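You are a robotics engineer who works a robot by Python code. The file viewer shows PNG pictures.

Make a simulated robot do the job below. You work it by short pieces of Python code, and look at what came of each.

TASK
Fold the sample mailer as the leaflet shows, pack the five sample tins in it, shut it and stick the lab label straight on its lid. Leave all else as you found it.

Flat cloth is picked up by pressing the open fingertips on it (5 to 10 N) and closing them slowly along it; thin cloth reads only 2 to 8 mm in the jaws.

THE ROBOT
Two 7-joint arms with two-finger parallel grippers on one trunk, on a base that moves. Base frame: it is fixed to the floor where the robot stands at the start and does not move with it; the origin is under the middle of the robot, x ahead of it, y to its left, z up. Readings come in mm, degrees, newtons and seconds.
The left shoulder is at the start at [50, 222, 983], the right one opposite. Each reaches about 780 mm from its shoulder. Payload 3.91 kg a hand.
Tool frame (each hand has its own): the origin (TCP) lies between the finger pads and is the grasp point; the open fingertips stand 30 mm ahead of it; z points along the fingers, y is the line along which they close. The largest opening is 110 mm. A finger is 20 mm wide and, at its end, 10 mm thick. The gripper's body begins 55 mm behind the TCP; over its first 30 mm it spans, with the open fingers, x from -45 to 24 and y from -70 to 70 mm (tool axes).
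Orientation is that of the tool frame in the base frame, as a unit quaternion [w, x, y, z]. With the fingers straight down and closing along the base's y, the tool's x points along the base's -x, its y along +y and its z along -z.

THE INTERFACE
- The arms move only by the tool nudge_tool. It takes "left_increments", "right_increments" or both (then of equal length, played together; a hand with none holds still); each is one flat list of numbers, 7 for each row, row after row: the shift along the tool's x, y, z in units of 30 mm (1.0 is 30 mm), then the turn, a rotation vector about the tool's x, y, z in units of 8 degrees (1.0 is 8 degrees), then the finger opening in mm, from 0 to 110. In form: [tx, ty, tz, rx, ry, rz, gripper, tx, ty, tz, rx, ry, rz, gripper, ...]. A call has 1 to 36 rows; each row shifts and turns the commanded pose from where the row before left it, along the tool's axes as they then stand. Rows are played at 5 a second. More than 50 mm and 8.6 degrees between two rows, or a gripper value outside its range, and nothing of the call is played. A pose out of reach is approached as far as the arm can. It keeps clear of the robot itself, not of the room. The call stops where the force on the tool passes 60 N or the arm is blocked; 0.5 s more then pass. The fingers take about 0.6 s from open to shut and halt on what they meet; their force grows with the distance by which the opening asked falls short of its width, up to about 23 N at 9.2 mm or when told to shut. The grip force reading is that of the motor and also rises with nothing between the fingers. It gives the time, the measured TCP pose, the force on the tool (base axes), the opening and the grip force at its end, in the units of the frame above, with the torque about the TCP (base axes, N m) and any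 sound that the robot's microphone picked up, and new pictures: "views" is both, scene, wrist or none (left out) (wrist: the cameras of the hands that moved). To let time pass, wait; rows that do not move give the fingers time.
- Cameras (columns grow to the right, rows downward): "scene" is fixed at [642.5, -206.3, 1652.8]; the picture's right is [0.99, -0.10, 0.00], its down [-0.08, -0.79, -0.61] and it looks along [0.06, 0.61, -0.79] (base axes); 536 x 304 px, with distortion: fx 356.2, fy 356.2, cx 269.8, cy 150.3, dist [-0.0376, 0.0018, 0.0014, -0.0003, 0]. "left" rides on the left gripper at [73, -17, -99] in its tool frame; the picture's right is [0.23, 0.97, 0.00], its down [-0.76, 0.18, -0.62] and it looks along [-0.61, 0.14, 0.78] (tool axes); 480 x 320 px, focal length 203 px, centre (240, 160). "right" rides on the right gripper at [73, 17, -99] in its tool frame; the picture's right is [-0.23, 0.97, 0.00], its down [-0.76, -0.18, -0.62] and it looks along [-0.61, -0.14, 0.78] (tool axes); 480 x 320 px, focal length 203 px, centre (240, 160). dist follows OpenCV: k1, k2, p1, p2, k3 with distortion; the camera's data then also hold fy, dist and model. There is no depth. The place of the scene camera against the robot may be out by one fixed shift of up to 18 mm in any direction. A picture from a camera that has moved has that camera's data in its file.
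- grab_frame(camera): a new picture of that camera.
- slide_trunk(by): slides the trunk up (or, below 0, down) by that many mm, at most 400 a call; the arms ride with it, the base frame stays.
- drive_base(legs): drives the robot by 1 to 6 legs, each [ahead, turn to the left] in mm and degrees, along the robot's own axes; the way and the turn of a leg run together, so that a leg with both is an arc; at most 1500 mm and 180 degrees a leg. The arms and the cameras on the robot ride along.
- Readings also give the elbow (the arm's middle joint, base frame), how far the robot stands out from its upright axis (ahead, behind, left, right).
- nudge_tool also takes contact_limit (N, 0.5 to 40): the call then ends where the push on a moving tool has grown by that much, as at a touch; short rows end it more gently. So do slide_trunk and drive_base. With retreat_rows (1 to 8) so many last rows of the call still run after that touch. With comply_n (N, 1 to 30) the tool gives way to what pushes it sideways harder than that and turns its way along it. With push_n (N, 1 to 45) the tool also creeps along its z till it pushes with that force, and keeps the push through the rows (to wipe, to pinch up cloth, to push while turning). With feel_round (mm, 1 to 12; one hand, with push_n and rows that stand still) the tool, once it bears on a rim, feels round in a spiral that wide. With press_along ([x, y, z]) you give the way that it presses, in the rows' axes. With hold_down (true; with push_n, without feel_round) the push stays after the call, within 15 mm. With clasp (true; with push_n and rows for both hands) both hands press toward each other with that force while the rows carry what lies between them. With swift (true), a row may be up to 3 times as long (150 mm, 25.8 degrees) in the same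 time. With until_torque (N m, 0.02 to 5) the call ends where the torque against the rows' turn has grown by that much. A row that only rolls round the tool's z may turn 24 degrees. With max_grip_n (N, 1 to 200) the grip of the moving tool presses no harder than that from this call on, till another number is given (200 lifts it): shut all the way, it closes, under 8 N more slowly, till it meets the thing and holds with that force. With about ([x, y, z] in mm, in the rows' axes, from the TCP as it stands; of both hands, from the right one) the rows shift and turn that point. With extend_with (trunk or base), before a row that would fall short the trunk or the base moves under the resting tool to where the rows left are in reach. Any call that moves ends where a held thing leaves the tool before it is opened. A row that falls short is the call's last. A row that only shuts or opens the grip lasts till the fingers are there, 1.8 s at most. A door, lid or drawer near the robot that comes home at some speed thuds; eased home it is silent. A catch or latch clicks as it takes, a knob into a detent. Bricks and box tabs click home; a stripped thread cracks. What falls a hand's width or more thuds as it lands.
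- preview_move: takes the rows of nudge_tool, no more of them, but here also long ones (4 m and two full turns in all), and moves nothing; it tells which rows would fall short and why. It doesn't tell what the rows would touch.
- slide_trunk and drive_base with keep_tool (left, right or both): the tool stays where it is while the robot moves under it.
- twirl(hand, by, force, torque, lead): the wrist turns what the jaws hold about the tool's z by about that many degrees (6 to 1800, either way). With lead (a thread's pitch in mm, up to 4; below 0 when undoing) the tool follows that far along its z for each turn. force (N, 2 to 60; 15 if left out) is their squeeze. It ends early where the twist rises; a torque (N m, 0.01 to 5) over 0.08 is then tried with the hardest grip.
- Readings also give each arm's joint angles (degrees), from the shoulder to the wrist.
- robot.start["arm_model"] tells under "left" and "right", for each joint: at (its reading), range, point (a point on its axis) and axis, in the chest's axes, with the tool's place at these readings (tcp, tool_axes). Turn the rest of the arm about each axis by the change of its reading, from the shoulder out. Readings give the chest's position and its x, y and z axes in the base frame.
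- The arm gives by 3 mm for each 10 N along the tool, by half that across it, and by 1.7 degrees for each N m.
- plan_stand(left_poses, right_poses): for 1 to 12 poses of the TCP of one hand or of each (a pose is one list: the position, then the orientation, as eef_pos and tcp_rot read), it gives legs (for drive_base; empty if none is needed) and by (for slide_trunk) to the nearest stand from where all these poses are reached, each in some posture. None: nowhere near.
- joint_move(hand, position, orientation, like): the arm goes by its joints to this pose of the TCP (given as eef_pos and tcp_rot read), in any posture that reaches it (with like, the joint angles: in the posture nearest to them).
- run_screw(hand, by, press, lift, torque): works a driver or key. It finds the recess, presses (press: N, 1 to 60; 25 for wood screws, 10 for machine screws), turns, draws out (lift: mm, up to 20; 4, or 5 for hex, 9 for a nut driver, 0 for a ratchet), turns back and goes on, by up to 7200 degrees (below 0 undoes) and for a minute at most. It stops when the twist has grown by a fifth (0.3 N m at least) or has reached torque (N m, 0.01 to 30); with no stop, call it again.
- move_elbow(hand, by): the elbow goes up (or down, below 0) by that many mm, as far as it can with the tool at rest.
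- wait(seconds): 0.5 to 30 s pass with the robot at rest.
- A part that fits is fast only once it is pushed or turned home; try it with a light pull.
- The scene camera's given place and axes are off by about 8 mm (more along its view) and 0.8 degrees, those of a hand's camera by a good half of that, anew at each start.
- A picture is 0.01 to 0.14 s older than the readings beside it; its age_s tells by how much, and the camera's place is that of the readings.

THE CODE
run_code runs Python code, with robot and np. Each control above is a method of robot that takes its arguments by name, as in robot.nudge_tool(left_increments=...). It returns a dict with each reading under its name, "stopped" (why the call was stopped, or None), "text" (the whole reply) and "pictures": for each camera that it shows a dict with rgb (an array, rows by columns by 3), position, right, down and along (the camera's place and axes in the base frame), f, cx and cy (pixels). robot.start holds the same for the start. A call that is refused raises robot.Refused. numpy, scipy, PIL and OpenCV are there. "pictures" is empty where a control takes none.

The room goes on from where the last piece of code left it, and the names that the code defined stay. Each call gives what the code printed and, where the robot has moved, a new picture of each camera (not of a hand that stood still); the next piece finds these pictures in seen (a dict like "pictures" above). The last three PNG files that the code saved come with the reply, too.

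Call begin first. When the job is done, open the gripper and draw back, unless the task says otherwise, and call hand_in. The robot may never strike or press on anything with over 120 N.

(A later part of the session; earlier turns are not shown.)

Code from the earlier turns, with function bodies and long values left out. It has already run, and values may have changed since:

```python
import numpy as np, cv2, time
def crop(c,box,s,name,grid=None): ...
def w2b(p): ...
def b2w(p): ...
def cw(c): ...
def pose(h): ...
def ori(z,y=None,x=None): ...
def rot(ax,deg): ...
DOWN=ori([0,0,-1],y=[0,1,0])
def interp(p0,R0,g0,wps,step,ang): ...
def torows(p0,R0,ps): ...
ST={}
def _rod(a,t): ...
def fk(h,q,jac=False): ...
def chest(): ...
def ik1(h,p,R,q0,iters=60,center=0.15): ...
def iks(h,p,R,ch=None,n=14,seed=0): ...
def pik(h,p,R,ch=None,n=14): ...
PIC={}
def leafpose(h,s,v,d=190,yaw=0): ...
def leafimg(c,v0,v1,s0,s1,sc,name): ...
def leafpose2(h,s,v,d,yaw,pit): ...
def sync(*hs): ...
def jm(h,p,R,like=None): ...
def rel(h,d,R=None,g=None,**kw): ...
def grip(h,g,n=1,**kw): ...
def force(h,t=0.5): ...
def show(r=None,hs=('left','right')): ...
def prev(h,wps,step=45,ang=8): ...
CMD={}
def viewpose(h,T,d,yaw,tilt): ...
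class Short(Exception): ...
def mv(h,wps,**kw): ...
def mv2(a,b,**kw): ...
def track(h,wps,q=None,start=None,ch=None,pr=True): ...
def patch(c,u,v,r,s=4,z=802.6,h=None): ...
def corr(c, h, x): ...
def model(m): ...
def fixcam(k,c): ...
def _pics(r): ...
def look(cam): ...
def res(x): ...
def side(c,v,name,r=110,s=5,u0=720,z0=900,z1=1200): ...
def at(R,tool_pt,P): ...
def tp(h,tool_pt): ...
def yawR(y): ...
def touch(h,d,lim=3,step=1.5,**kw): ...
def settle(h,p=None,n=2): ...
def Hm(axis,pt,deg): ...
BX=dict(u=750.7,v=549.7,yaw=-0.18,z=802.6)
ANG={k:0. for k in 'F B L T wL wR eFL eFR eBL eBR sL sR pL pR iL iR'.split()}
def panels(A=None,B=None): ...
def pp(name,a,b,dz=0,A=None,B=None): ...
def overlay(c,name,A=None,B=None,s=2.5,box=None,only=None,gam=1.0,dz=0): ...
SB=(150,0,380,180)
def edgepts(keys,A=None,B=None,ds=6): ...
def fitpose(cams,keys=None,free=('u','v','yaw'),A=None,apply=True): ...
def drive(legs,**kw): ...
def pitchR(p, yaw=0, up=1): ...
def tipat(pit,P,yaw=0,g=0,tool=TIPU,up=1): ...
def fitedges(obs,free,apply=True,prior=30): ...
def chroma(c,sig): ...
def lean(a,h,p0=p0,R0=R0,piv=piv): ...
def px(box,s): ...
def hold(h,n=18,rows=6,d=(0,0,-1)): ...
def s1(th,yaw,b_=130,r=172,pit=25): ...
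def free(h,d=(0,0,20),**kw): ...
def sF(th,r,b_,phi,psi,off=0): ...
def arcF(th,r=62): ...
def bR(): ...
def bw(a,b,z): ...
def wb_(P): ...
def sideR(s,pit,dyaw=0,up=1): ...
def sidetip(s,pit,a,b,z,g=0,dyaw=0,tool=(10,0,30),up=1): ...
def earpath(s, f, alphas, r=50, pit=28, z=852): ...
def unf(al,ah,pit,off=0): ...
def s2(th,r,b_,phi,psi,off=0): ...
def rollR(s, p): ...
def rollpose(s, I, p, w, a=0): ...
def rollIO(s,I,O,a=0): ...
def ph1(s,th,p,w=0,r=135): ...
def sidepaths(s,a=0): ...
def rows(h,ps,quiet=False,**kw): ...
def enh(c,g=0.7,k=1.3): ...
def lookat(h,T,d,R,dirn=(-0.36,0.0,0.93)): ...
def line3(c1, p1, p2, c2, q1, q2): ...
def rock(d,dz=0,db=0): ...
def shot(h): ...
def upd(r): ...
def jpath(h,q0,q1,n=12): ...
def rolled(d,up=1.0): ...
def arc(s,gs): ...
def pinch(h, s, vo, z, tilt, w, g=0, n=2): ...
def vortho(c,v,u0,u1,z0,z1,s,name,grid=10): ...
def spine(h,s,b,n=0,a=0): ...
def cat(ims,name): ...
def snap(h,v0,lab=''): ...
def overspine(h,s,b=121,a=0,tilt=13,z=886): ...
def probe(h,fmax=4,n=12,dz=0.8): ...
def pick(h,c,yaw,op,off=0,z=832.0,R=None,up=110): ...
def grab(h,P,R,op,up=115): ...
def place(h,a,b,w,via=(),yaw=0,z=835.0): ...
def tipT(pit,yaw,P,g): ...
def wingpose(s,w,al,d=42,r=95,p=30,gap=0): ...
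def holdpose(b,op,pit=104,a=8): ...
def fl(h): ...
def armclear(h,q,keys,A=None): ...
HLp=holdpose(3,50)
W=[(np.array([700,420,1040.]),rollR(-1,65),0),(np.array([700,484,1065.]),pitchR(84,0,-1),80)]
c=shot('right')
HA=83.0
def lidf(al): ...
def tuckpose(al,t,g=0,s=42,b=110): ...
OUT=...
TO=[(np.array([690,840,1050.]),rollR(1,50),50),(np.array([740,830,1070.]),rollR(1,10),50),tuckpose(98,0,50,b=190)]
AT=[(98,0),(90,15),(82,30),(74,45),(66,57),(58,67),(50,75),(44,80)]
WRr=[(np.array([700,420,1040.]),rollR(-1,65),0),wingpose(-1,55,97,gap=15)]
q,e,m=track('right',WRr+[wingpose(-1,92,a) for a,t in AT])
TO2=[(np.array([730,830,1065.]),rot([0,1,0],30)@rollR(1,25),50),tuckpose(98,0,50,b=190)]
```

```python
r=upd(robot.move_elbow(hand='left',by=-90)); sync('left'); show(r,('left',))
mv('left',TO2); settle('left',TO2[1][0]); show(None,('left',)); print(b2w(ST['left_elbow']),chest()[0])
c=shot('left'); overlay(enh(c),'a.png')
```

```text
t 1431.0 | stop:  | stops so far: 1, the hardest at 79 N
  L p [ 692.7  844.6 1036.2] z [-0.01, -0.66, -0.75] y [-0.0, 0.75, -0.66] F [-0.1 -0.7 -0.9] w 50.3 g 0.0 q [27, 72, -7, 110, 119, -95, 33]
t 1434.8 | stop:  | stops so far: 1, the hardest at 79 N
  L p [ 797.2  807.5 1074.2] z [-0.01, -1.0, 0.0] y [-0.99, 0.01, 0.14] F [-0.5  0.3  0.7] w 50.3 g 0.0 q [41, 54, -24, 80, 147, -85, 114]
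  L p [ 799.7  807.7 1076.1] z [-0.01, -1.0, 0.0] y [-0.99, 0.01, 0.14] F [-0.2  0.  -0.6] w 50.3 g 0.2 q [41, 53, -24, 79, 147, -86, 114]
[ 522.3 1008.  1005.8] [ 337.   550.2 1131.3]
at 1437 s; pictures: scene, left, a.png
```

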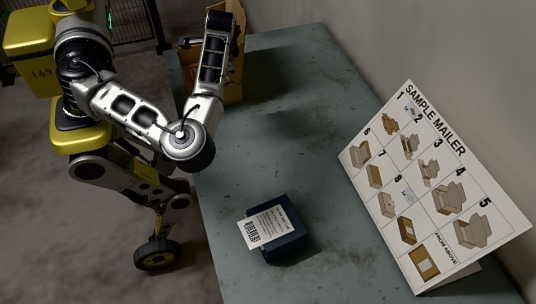

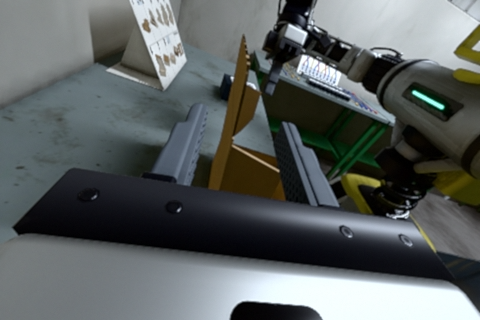

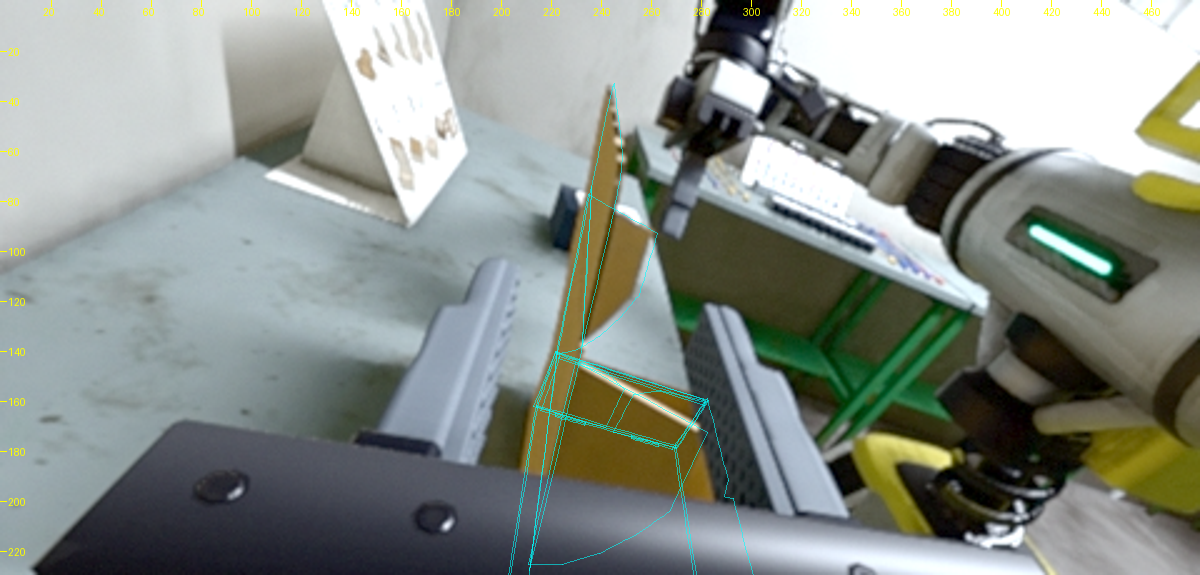

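```python
T=tuckpose(98.5,0,40); mv('left',[T],step=10,contact_limit=4,quiet=True); settle('left',T[0])
grip('left',0,3,max_grip_n=200)
mv('right',[wingpose(-1,55,98,gap=15)],quiet=True); settle('right')
mv('right',[wingpose(-1,72,98,d=45),wingpose(-1,92,98,d=45)],step=4,contact_limit=8)
for a_,t_ in AT[1:4]:
    r=mv2([tuckpose(a_,t_)],[wingpose(-1,92,a_,d=45)],step=5,ang=3,quiet=True)
    print(a_,t_,pose('left')[0],'w',ST['left_width'],b2w(ST['left_ft_force']),b2w(ST['left_wrist_torque']).round(2).tolist(),'R',b2w(ST['right_ft_force']))
    if r['stopped']: break
ANG.update(L=178.5-74-88.5,T=45,wR=92)
c=shot('right'); overlay(enh(c),'a.png',A=dict(L=17.5)); overlay(enh(look('left')),'b.png',A=dict(L=17.5))
```

```text
t 1442.8 | stop:  | stops so far: 1, the hardest at 79 N
  L p [ 799.5  727.  1073.2] z [-0.01, -1.0, -0.0] y [-0.99, 0.01, 0.15] F [-0.1 -0.7 -0.3] w 2.5 g 22.8 q [41, 48, -27, 90, 142, -73, 119]
t 1449.2 | stop:  | stops so far: 1, the hardest at 79 N
  R p [734.2 469.9 994.8] z [0.02, 0.86, -0.51] y [0.0, 0.51, 0.86] F [0.4 0.  0.6] w 0.0 g 16.8 q [63, 58, -65, 116, 117, -50, 43]
90 15 [ 758.1  729.6 1076.7] w 2.5 [ 0.3 -0.2 -1.5] [-0.01, 0.2, -0.05] R [ 0.4 -0.1  0.9]
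82 30 [ 722.7  727.8 1067.4] w 2.4 [-0.2  2.2 -1.4] [0.16, 0.24, -0.07] R [-0.6  0.2 -0.1]
74 45 [ 688.2  728.3 1050.1] w 2.4 [-0.9  1.1 -0.8] [0.07, 0.34, -0.06] R [-0.2 -0.1  0.2]
at 1457 s; pictures: scene, right, left, a.png, b.png
```

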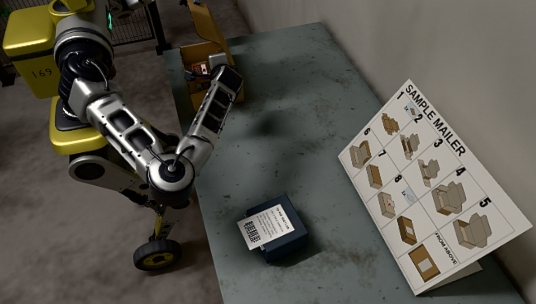

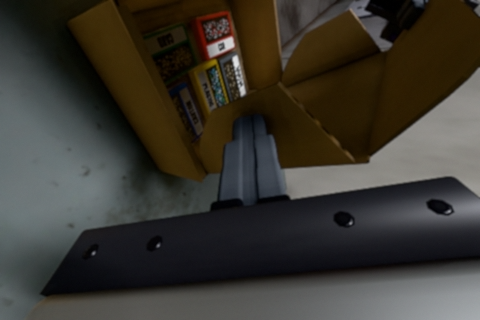

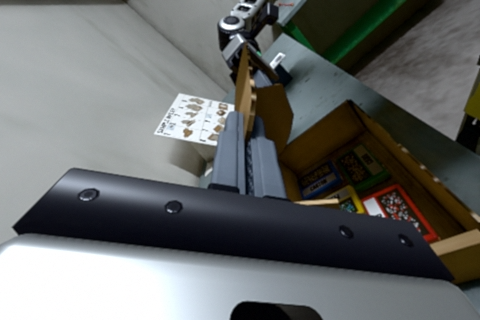

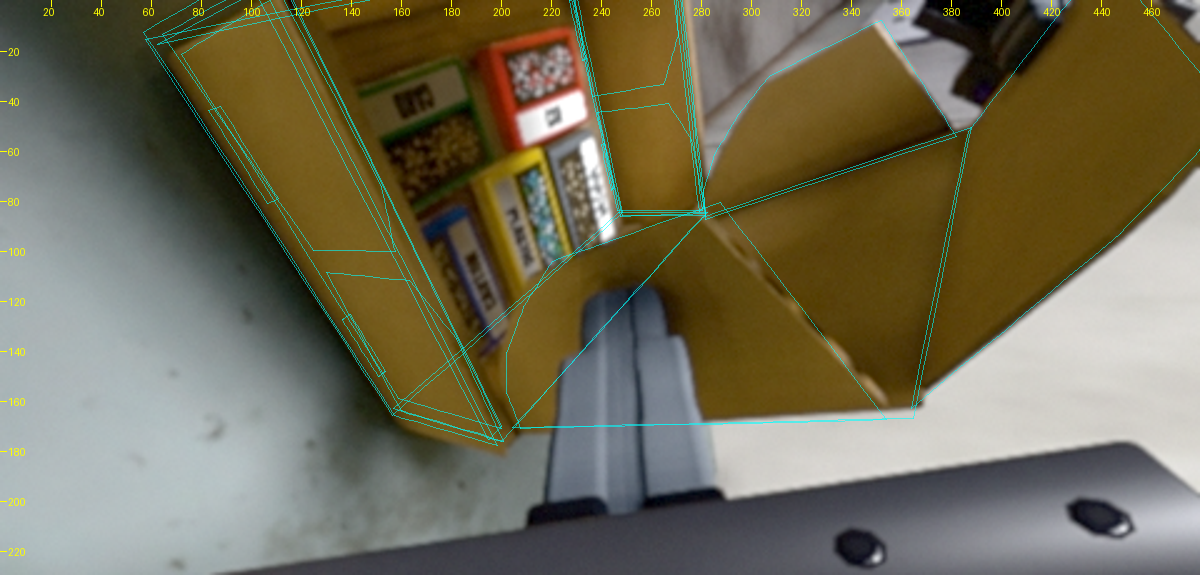

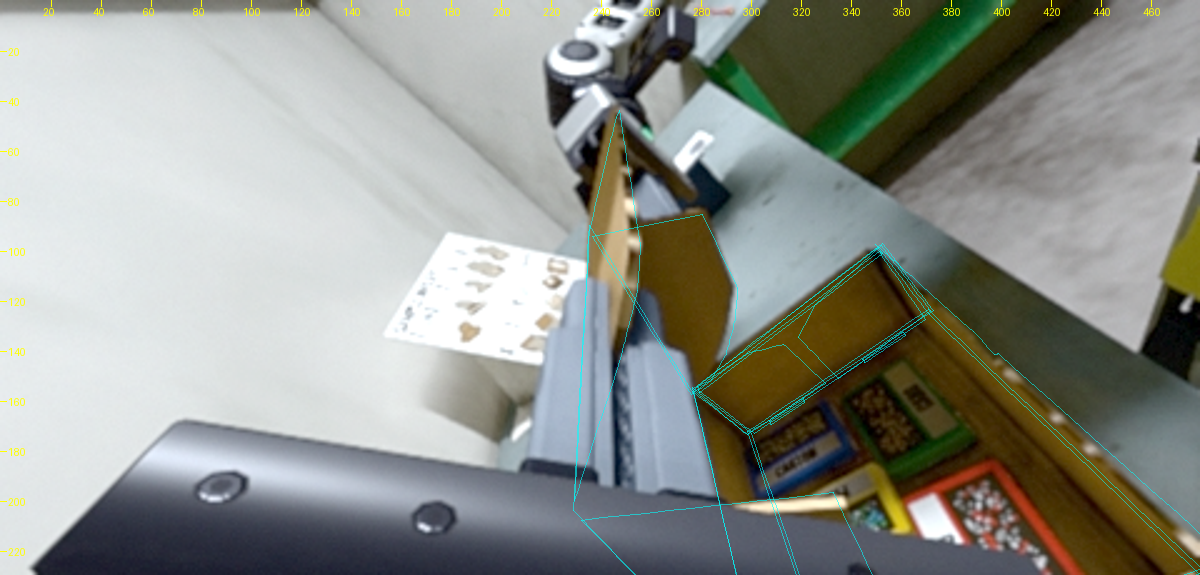

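```python
mv('right',[wingpose(-1,97,74,d=45)],step=3,quiet=True,tail=1); print(b2w(ST['right_ft_force']))
for a_,t_ in AT[4:7]:
    r=mv2([tuckpose(a_,t_)],[wingpose(-1,97,a_,d=45,r=100)],step=4,ang=3,quiet=True)
    print(a_,t_,pose('left')[0],'w',ST['left_width'],b2w(ST['left_ft_force']),b2w(ST['left_wrist_torque']).round(2).tolist(),'R',b2w(ST['right_ft_force']))
    if r['stopped'] or np.linalg.norm(ST['left_ft_force'])>7: break
ANG.update(L=180-a_-88.5,T=t_,wR=95)
c=shot('right'); overlay(enh(c),'a.png'); crop(enh(c),(100,40,340,220),5,'b.png',20); crop(enh(look('left')),(200,40,480,260),4,'c.png',20)
```

```text
[ 1.  -0.8  0.5]
66 57 [ 664.6  728.7 1029.6] w 2.4 [0.2 0.7 0. ] [0.05, 0.27, 0.06] R [-1.1 -0.7 -0.2]
58 67 [ 644.3  729.4 1007. ] w 2.4 [0.  1.4 1. ] [-0.03, 0.22, 0.23] R [-0.1 -0.8  0. ]
50 75 [630.1 730.7 981.6] w 2.4 [-0.1  0.4 -0.2] [-0.01, 0.23, -0.06] R [ 0.1 -0.5  0.2]
at 1464 s; pictures: scene, right, left, a.png, b.png, c.png
```

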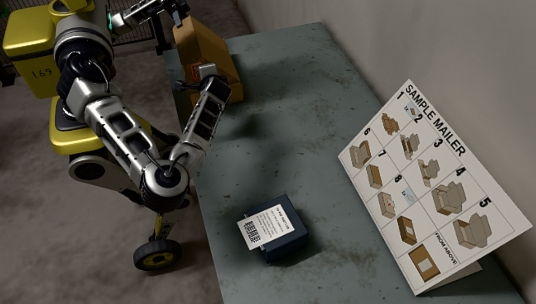

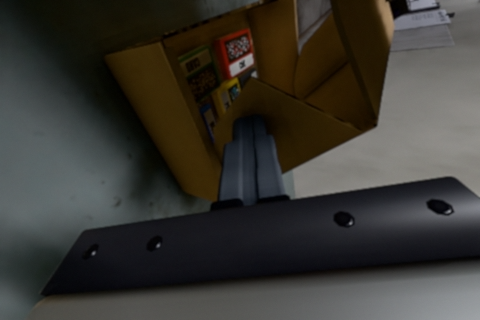

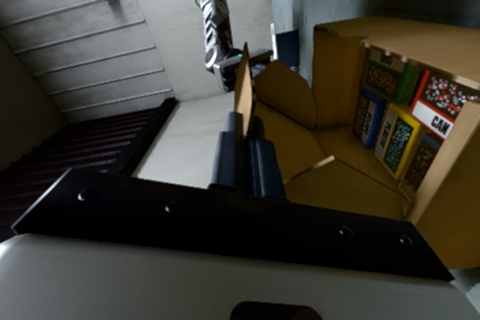

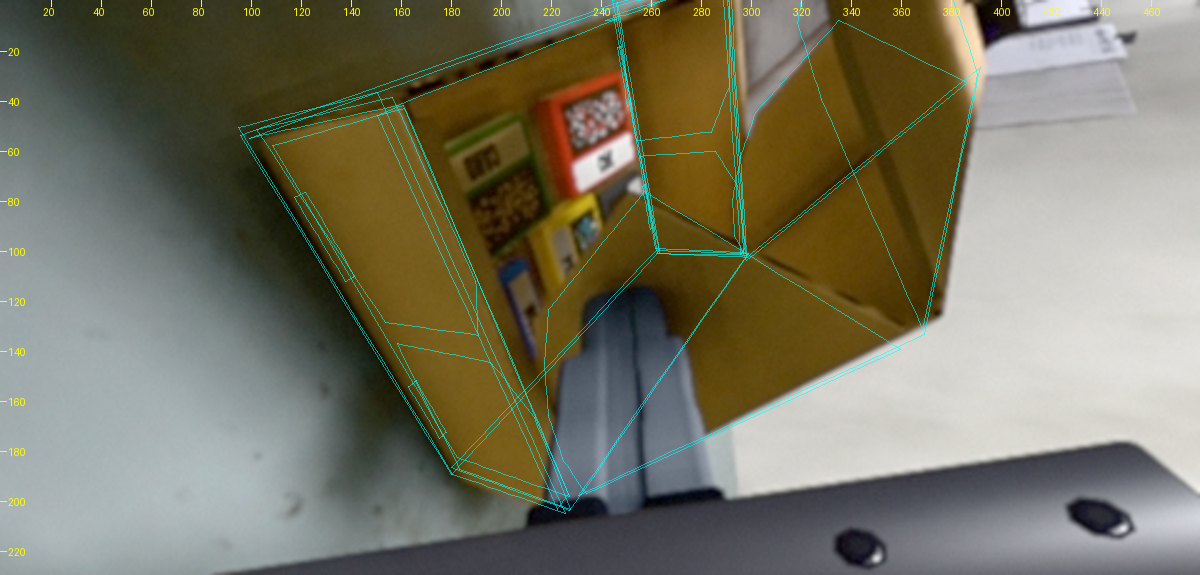

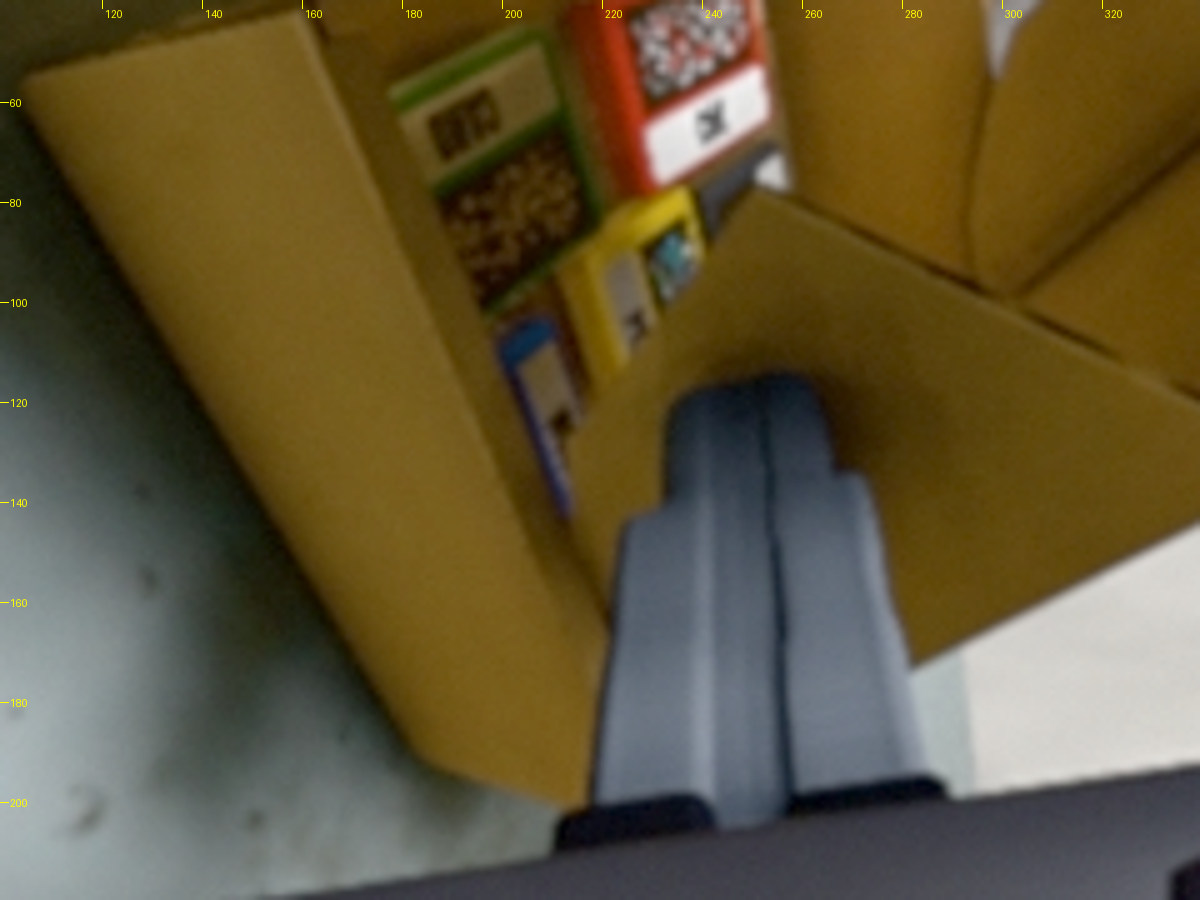

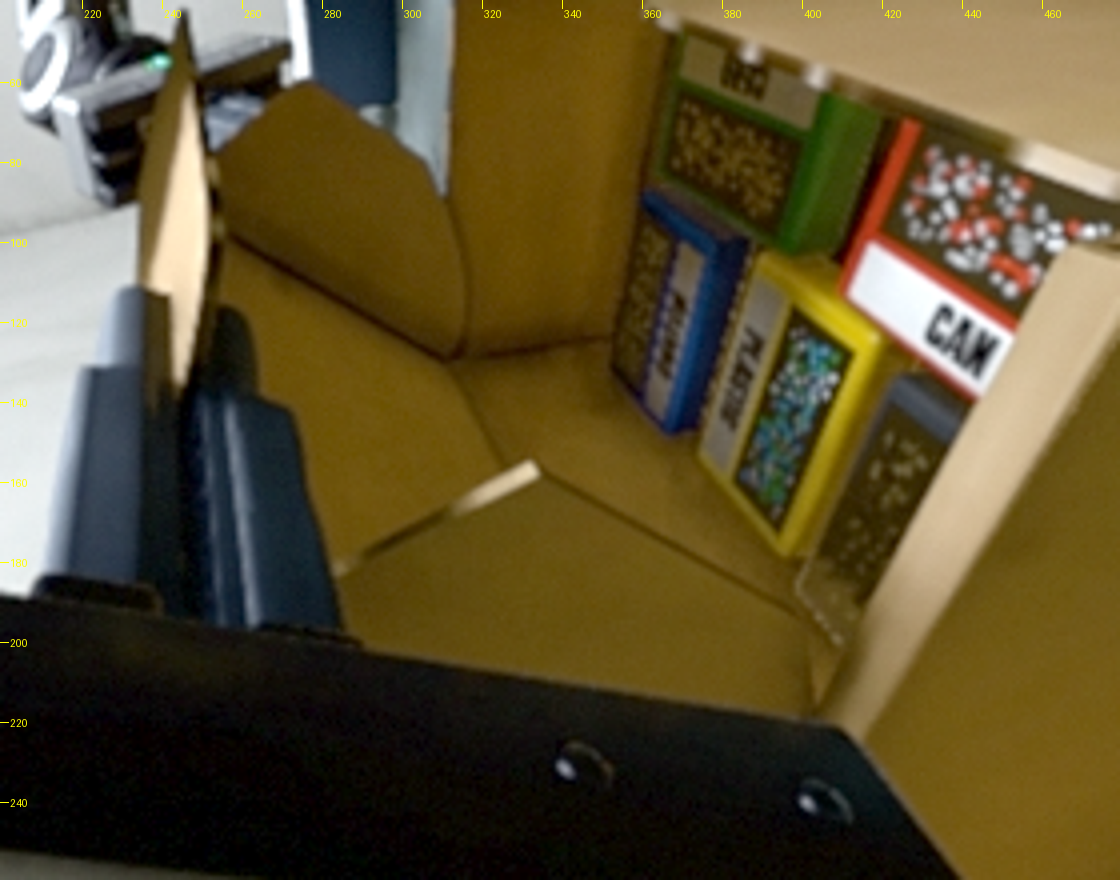

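```python
r=mv2([tuckpose(44,80)],[wingpose(-1,95,44,d=42,r=104)],step=4,ang=3,quiet=True)
rel('right',[0,-40,10],step=8,quiet=True)
r=mv('left',[tuckpose(37,82)],step=4,ang=3,contact_limit=6); fl('left')
def lidpose(al,r=100,b=35,gap=0,R=None,g=0):
    H,er,eb,en=lidf(al); R=yawR(BX['yaw']) if R is None else R
    return (at(R,[10,0,30],H+r*er-(1.6+gap)*en+b*eb),R,g)
W=[(np.array([700,440,1040.]),rollR(-1,65),0),(np.array([700,560,1045.]),DOWN,0),(lidpose(37)[0]+[0,0,40],DOWN,0),lidpose(37,gap=8)]
q,e,m=track('right',W+[lidpose(20),lidpose(0)]); assert e<3 and m>3
mv('right',W,quiet=True); settle('right',W[-1][0])
r=mv('right',[lidpose(37,gap=0.5)],step=2,contact_limit=3)
ANG.update(L=180-37-88.5,T=82,wR=88)
c=shot('left'); overlay(enh(c),'a.png'); overlay(look('scene'),'b.png',box=SB,s=4)
```

```text
t 1468.4 | stop:  | stops so far: 1, the hardest at 79 N
  L p [612.8 729.  944.6] z [-0.01, -1.0, 0.0] y [0.7, -0.01, -0.71] F [ 0.9 -1.5  0.1] w 2.4 g 23.4 q [-14, 24, 17, 119, 120, -93, -25]
   F [ 0.9 -1.5  0.1] T [0.05, 0.16, -0.01]
right track: max err 0.0 worst (15, [62, 67, -65, 129, 109, -55, 51]) end [97, -5, -103, 91, 97, -76, 95]
t 1473.8 | stop:  | stops so far: 1, the hardest at 79 N
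  R p [699.6 651.  968.8] z [0.0, -0.0, -1.0] y [0.01, 1.0, -0.0] F [1.2 0.2 1.4] w 0.0 g 16.4 q [92, -3, -87, 87, 92, -93, 92]
at 1474 s; pictures: scene, right, left, a.png, b.png
```

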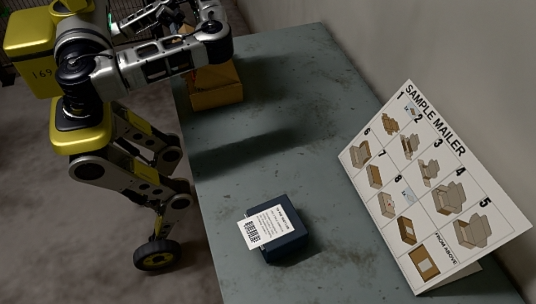

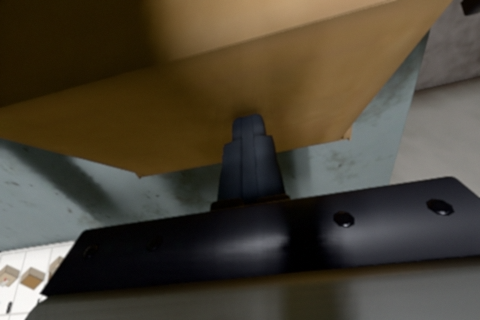

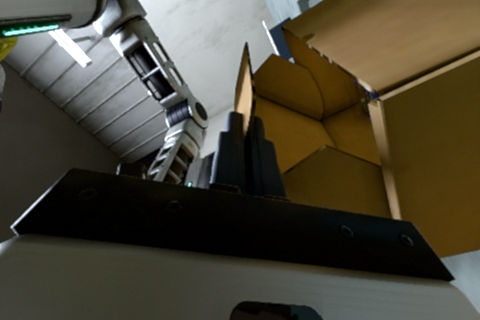

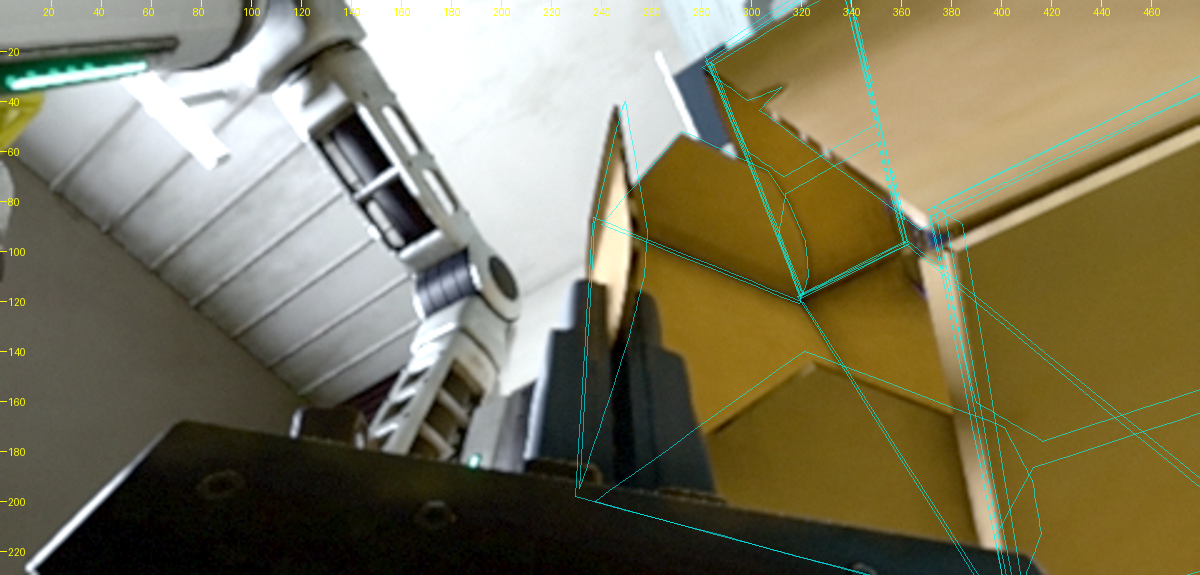

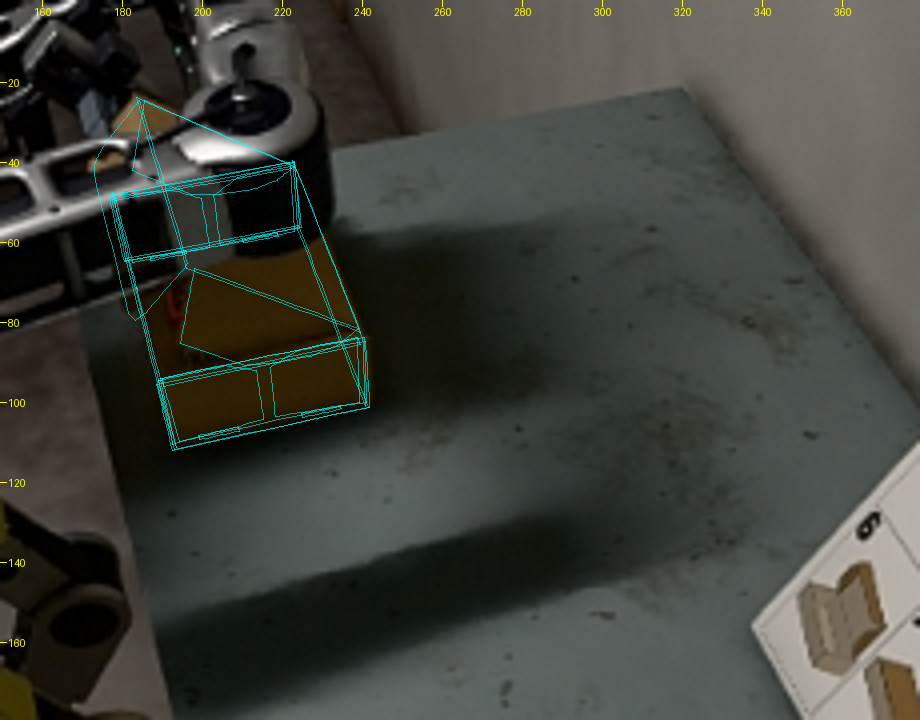

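```python
mv('left',[tuckpose(37,64)],step=4,ang=4,quiet=True)
grip('left',16,3,quiet=True)
rel('left',[0,50,0],step=10,quiet=True)
RP=rot([0,0,1],BX['yaw'])@rollR(1,15)
def tuckpush(al,t,s=56,b=68,gap=0):
    H,er,eb,en=lidf(al); tt=np.radians(t); et=er*np.cos(tt)+en*np.sin(tt); no=er*np.sin(tt)-en*np.cos(tt)
    C=H+158.5*er+s*et+(1.6+gap)*no+b*eb; yu=RP[:,1]*np.sign(RP[2,1])
    return (C+10*RP[:,0]+10*yu-RP@[0,0,30],RP,0)
W=[tuckpush(38,50,b=135,gap=14)]
q,e,m=track('left',W+[tuckpush(38,50,gap=14),tuckpush(37,70),tuckpush(33,90),tuckpush(28,104)]); assert e<3 and m>3
mv('left',W); settle('left',W[0][0]); print(b2w(ST['right_ft_force']))
c=shot('left'); ANG.update(T=55); overlay(enh(c),'a.png')
```

```text
left track: max err 0.0 worst (6, [-24, 49, 21, 138, 124, -73, 28]) end [-20, 46, 6, 125, 117, -73, 15]
t 1479.6 | stop:  | stops so far: 1, the hardest at 79 N
  L p [577.  783.4 999.4] z [-0.01, -0.97, -0.26] y [-0.0, 0.26, -0.97] F [0.1 0.2 0.1] w 0.0 g 16.5 q [-26, 46, 34, 130, 131, -88, 25]
[ 1.6 -0.3  0.7]
at 1481 s; pictures: scene, left, a.png
```

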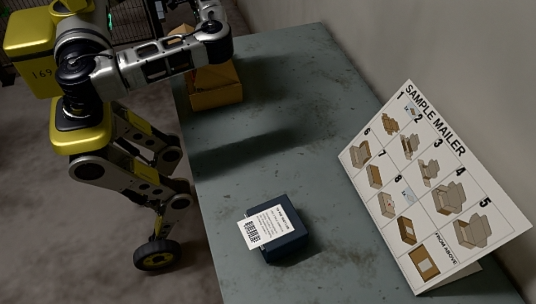

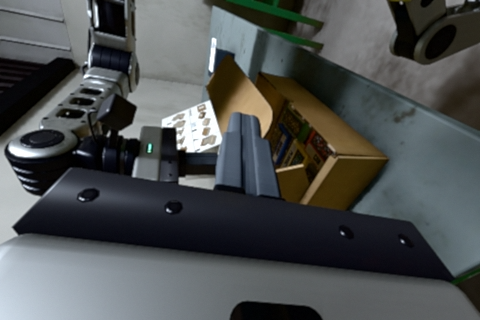

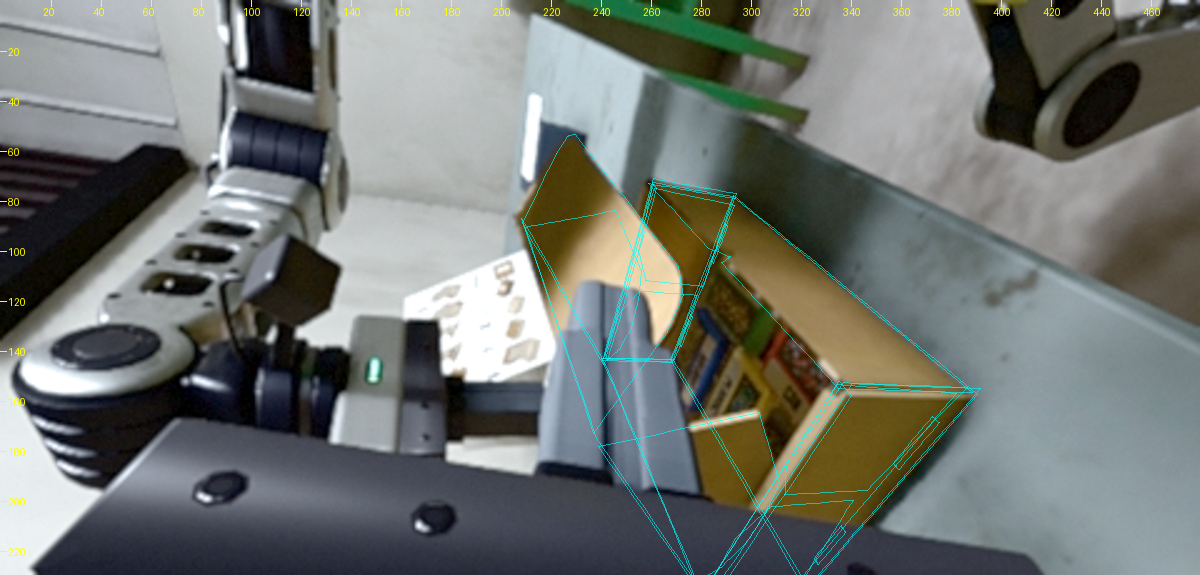

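```python
mv('left',[tuckpush(37,55,gap=10,b=135),tuckpush(37,55,gap=10)],step=12,contact_limit=4,quiet=True)
for a_,t_ in((37,65),(36,78),(33,90),(31,98),(30,104)):
    r=mv2([tuckpush(a_,t_,s=57)],[lidpose(a_)],step=4,quiet=True)
    print(a_,t_,pose('left')[0],CMD['left'][0],b2w(ST['left_ft_force']),'R',pose('right')[0],b2w(ST['right_ft_force']))
    if r['stopped'] or np.linalg.norm(ST['left_ft_force'])>10: break
ANG.update(L=180-a_-88.5,T=t_)
c=shot('left'); overlay(enh(c),'a.png',only=['T','F','L','sL','pL']); crop(enh(c),(160,0,400,200),5,'b.png',20); overlay(enh(look('right')),'c.png',only=['T','F','L','sL','pL','sR'])
```

```text
37 65 [581.7 712.5 962.9] [582.3 713.5 964. ] [-0.7  0.1  1. ] R [697.5 651.4 968.9] [-0.3 -0.6 -1. ]
36 78 [587.6 711.3 950.3] [588.3 713.5 950.1] [-0.9  0.2  1.6] R [697.7 652.5 968.3] [ 0.6  0.3 -0.7]
33 90 [595.4 712.5 933.7] [594.6 713.4 933.3] [-1.2  1.2  1.7] R [695.2 652.5 963.9] [-0.4  1.1 -0.4]
31 98 [600.4 712.4 924.6] [600.3 713.4 923.7] [-1.   0.3  1.8] R [694.2 651.4 960.1] [0.8 0.  0.6]
30 104 [605.6 712.2 920.1] [605.4 713.4 918.8] [-2.9  0.7  0.5] R [693.3 652.6 959.6] [ 1.5 -1.   2. ]
at 1491 s; pictures: scene, right, left, a.png, b.png, c.png
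```

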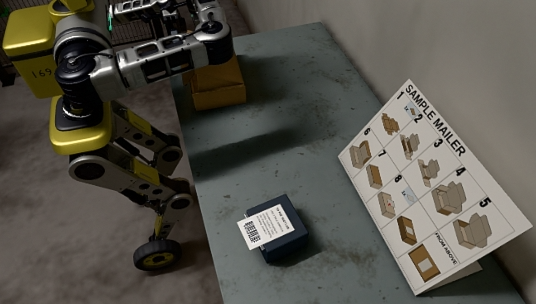

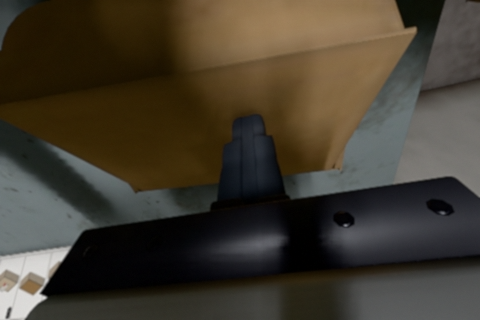

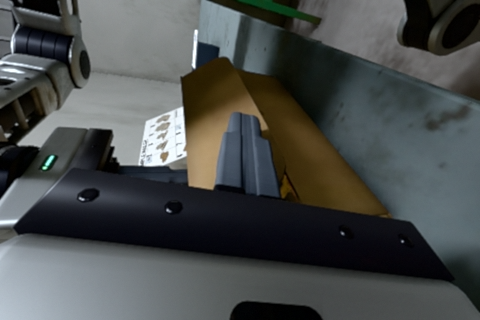

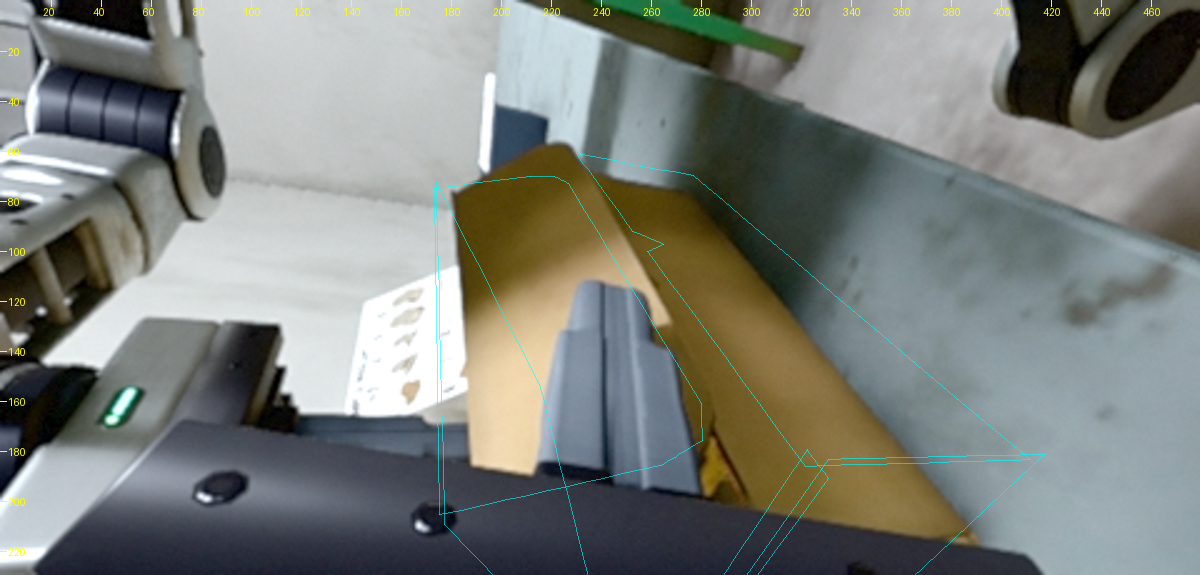

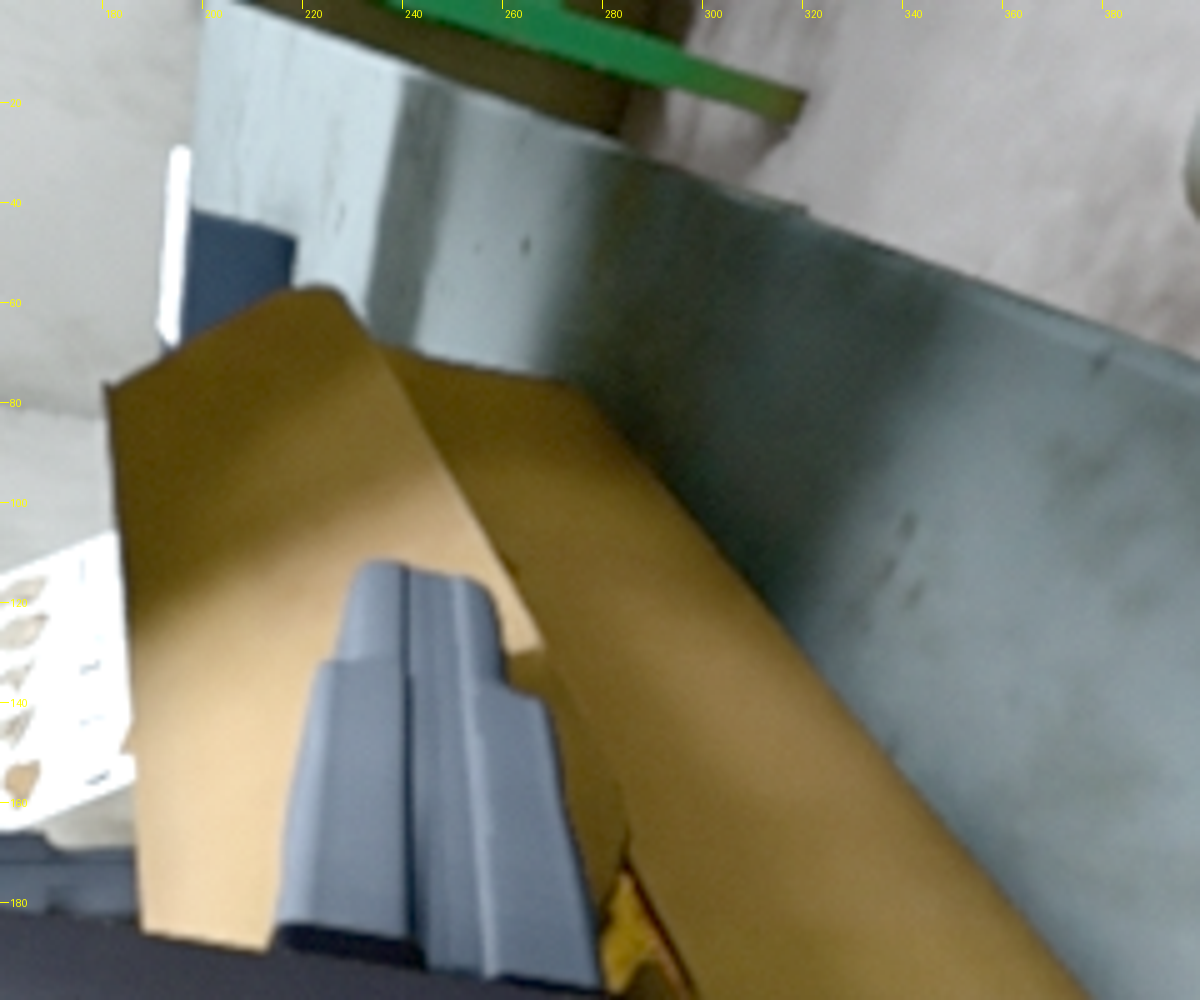

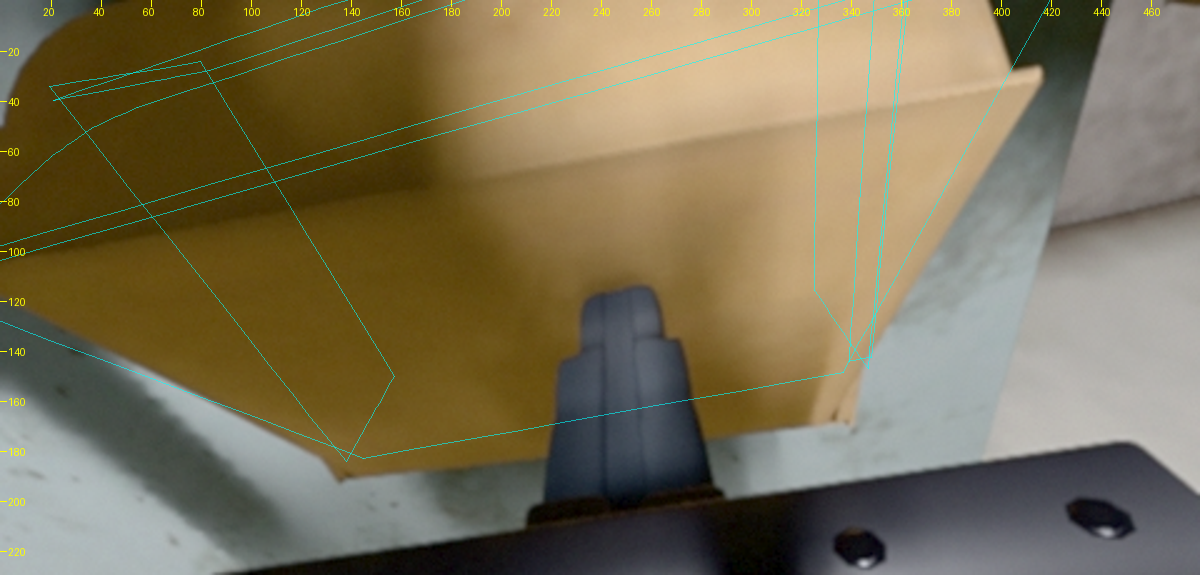

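```python
cl=PIC['left']; cr=PIC['right']
obs=[(cl,276,77,'F',(-81.5,-123.5),None,-3.2),(cl,390,216,'F',(-81.5,-123.5),(-81.5,123.5),-3.2),(cl,333,146,'F',(-81.5,-123.5),(-81.5,123.5),-3.2),
(cl,181,77,'L',(315.5,-114.5),None,-3.2),(cl,187,186,'L',(315.5,-114.5),(315.5,114.5),-3.2),(cl,237,70,'T',(386,-92),(386,92),-3.2),(cl,267,130,'T',(386,-92),(386,92),-3.2),
(cr,137,191,'sR',(83.5,-200),None,-3.2),(cr,339,169,'sL',(83.5,200),None,-3.2),(cr,415,28,'L',(315.5,114.5),None,-3.2),(cr,10,103,'L',(315.5,-114.5),(315.5,114.5),-3.2),(cr,200,71,'L',(315.5,-114.5),(315.5,114.5),-3.2)]
fitedges(obs,('u','v','yaw','L','T'),prior=100)
overlay(enh(cl),'a.png',only=['T','F','L','sL','pL']); overlay(enh(cr),'c.png',only=['T','F','L','sL','pL','sR'])
print('alpha',180-ANG['B']-ANG['L'], wb_(pp('T',386,0,-3.2)), wb_(pp('F',-158.5,50,0)))
```

```text
fit {'u': 706.2, 'v': 618.1, 'yaw': -4.9, 'L': 67.1, 'T': 87.5} res [-1.9 -0.1 -0.8  1.9  1.7  1.6  0.6 -1.7  2.6 -0.9  0.9 -1.7 -1.6  0.1 -0.8  2.1  0.   3.5 -1.1  0.2 -1.6 -1.2]
alpha 24.400000000000006 [-94.2  -0.  879.8] [-79.9  50.  878. ]
at 1491 s; pictures: a.png, c.png
```

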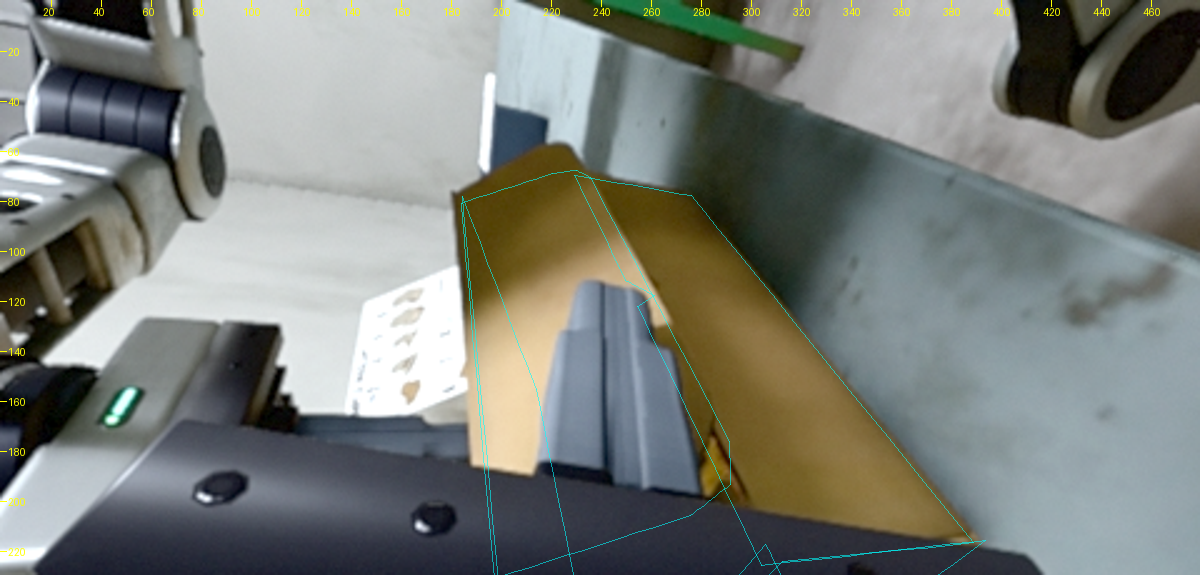

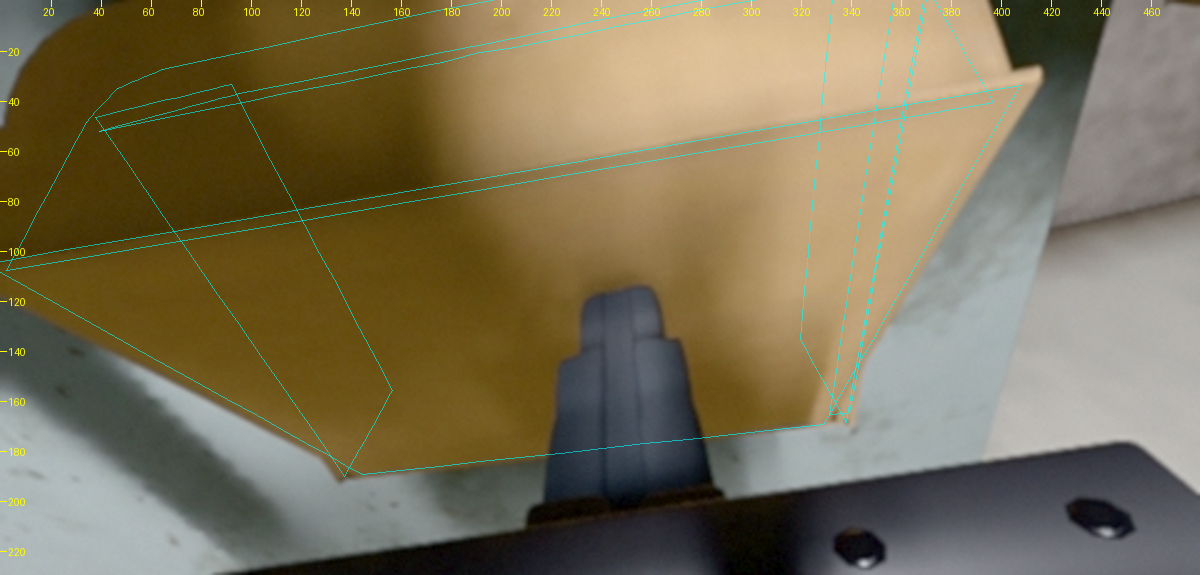

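```python
obs+=[(cl,221,57.5,'T',(381,-105),None,-3.2),(cr,8,25,'T',(381,-105),None,-3.2)]
fitedges(obs,('u','v','yaw','L','T'),prior=100)
al=180-ANG['B']-ANG['L']; print('alpha',al, wb_(pp('T',386,0,-3.2)))
from scipy.optimize import brentq
def ABpose(al,t,s=55,w=100,gA=2,gB=0,b=68):
    H,er,eb,en=lidf(al); tt=np.radians(t); et=er*np.cos(tt)+en*np.sin(tt); no=er*np.sin(tt)-en*np.cos(tt)
    Cb=H+158.5*er+s*et+(1.6+gB)*no; f=lambda r:H+r*er-(1.6+gA)*en
    r=brentq(lambda r:np.linalg.norm(f(r)-Cb)-w,0,150); Ca=f(r); y=(Cb-Ca)/w
    x=np.cross(y,eb); x*=np.sign(x[2]); R=ori(-eb,x=x)
    return ((Ca+Cb)/2+10*x+b*eb-R@[0,0,30],R,w)
def brace(gap=0,z=850,b=50,op=90):
    R=yawR(BX['yaw']+180); return (at(R,[-10,0,30],bw(84.3+gap,b,z)),R,op)
WL=[tuckpush(28,45,gap=14,b=75),tuckpush(28,45,gap=14,b=135),ABpose(28,50,gA=10,gB=10,b=135),ABpose(28,50,gA=10,gB=10)]
PP=[(36,55),(36,70),(36,85),(35,96),(33,104),(28,104),(23,104)]
q,e,m=track('left',WL); track('left',[ABpose(a,t) for a,t in PP],q=q,start=WL[-1][:2])
WR=[(np.array([700,640,1020.]),DOWN,0),(np.array([770,640,1010.]),yawR(90),0),(brace(10)[0]+[0,0,110],brace()[1],90),brace(10),brace()]
track('right',WR); print(ABpose(23,104)[0],brace()[0])
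```

```text
fit {'u': 706.0, 'v': 615.2, 'yaw': -4.0, 'L': 66.2, 'T': 76.3} res [-1.3 -0.9  1.   3.6  2.3  2.7  0.8  0.8  0.4 -1.7  1.  -0.9 -2.1  1.3 -1.7  1.1 -1.2  3.4 -2.7 -0.8 -4.5 -2.5 -2.4  0.  -2.3 -2.3  3.9 -3.4]
alpha 25.299999999999997 [-105.4    0.   890.4]
left track: max err 0.0 worst (11, [-23, 46, 18, 133, 121, -77, 23]) end [-5, 48, -5, 113, 136, -74, 97]
left track: max err 0.0 worst (28, [0, 48, -8, 110, 136, -74, 106]) end [2, 39, -9, 99, 128, -81, 82]
right track: max err 0.0 worst (11, [88, -12, -101, 53, 95, -80, -111]) end [88, -11, -100, 56, 94, -80, -109]
[686.6 714.8 904.5] [803.6 658.5 880. ]
at 1491 s; pictures: none, as the robot has not moved
```

```python
sync('left')
mv('left',[(CMD['left'][0]+[-14,0,14],None,0)],step=4,quiet=True)
mv('left',[(CMD['left'][0]+[-4,65,4],None,0)],step=12,quiet=True)
T=ABpose(28,50,gA=10,gB=10,b=150)
q,e,m=track('left',[T]); assert e<3 and m>3
mv('left',[T]); settle('left',T[0]); print(b2w(ST['right_ft_force']))
ANG.update(T=55,L=65)
cl=shot('left'); cr=look('right'); overlay(enh(cl),'a.png'); overlay(enh(cr),'b.png',only=['T','F','L','sL','pL','sR']); crop(enh(cl),(120,20,400,220),4,'c.png',20)
```

```text
left track: max err 0.0 worst (19, [-8, 56, 1, 102, 145, -85, 90]) end [-8, 56, 1, 102, 145, -85, 90]
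t 1497.3 | stop:  | stops so far: 1, the hardest at 79 N
  L p [656.4 798.9 948.7] z [-0.07, -1.0, -0.0] y [-1.0, 0.07, 0.01] F [-0.3  0.2 -0.2] w 99.8 g 0.1 q [-8, 60, -3, 102, 148, -83, 87]
[1.2 0.3 1.3]
at 1499 s; pictures: scene, left, a.png, b.png, c.png
```

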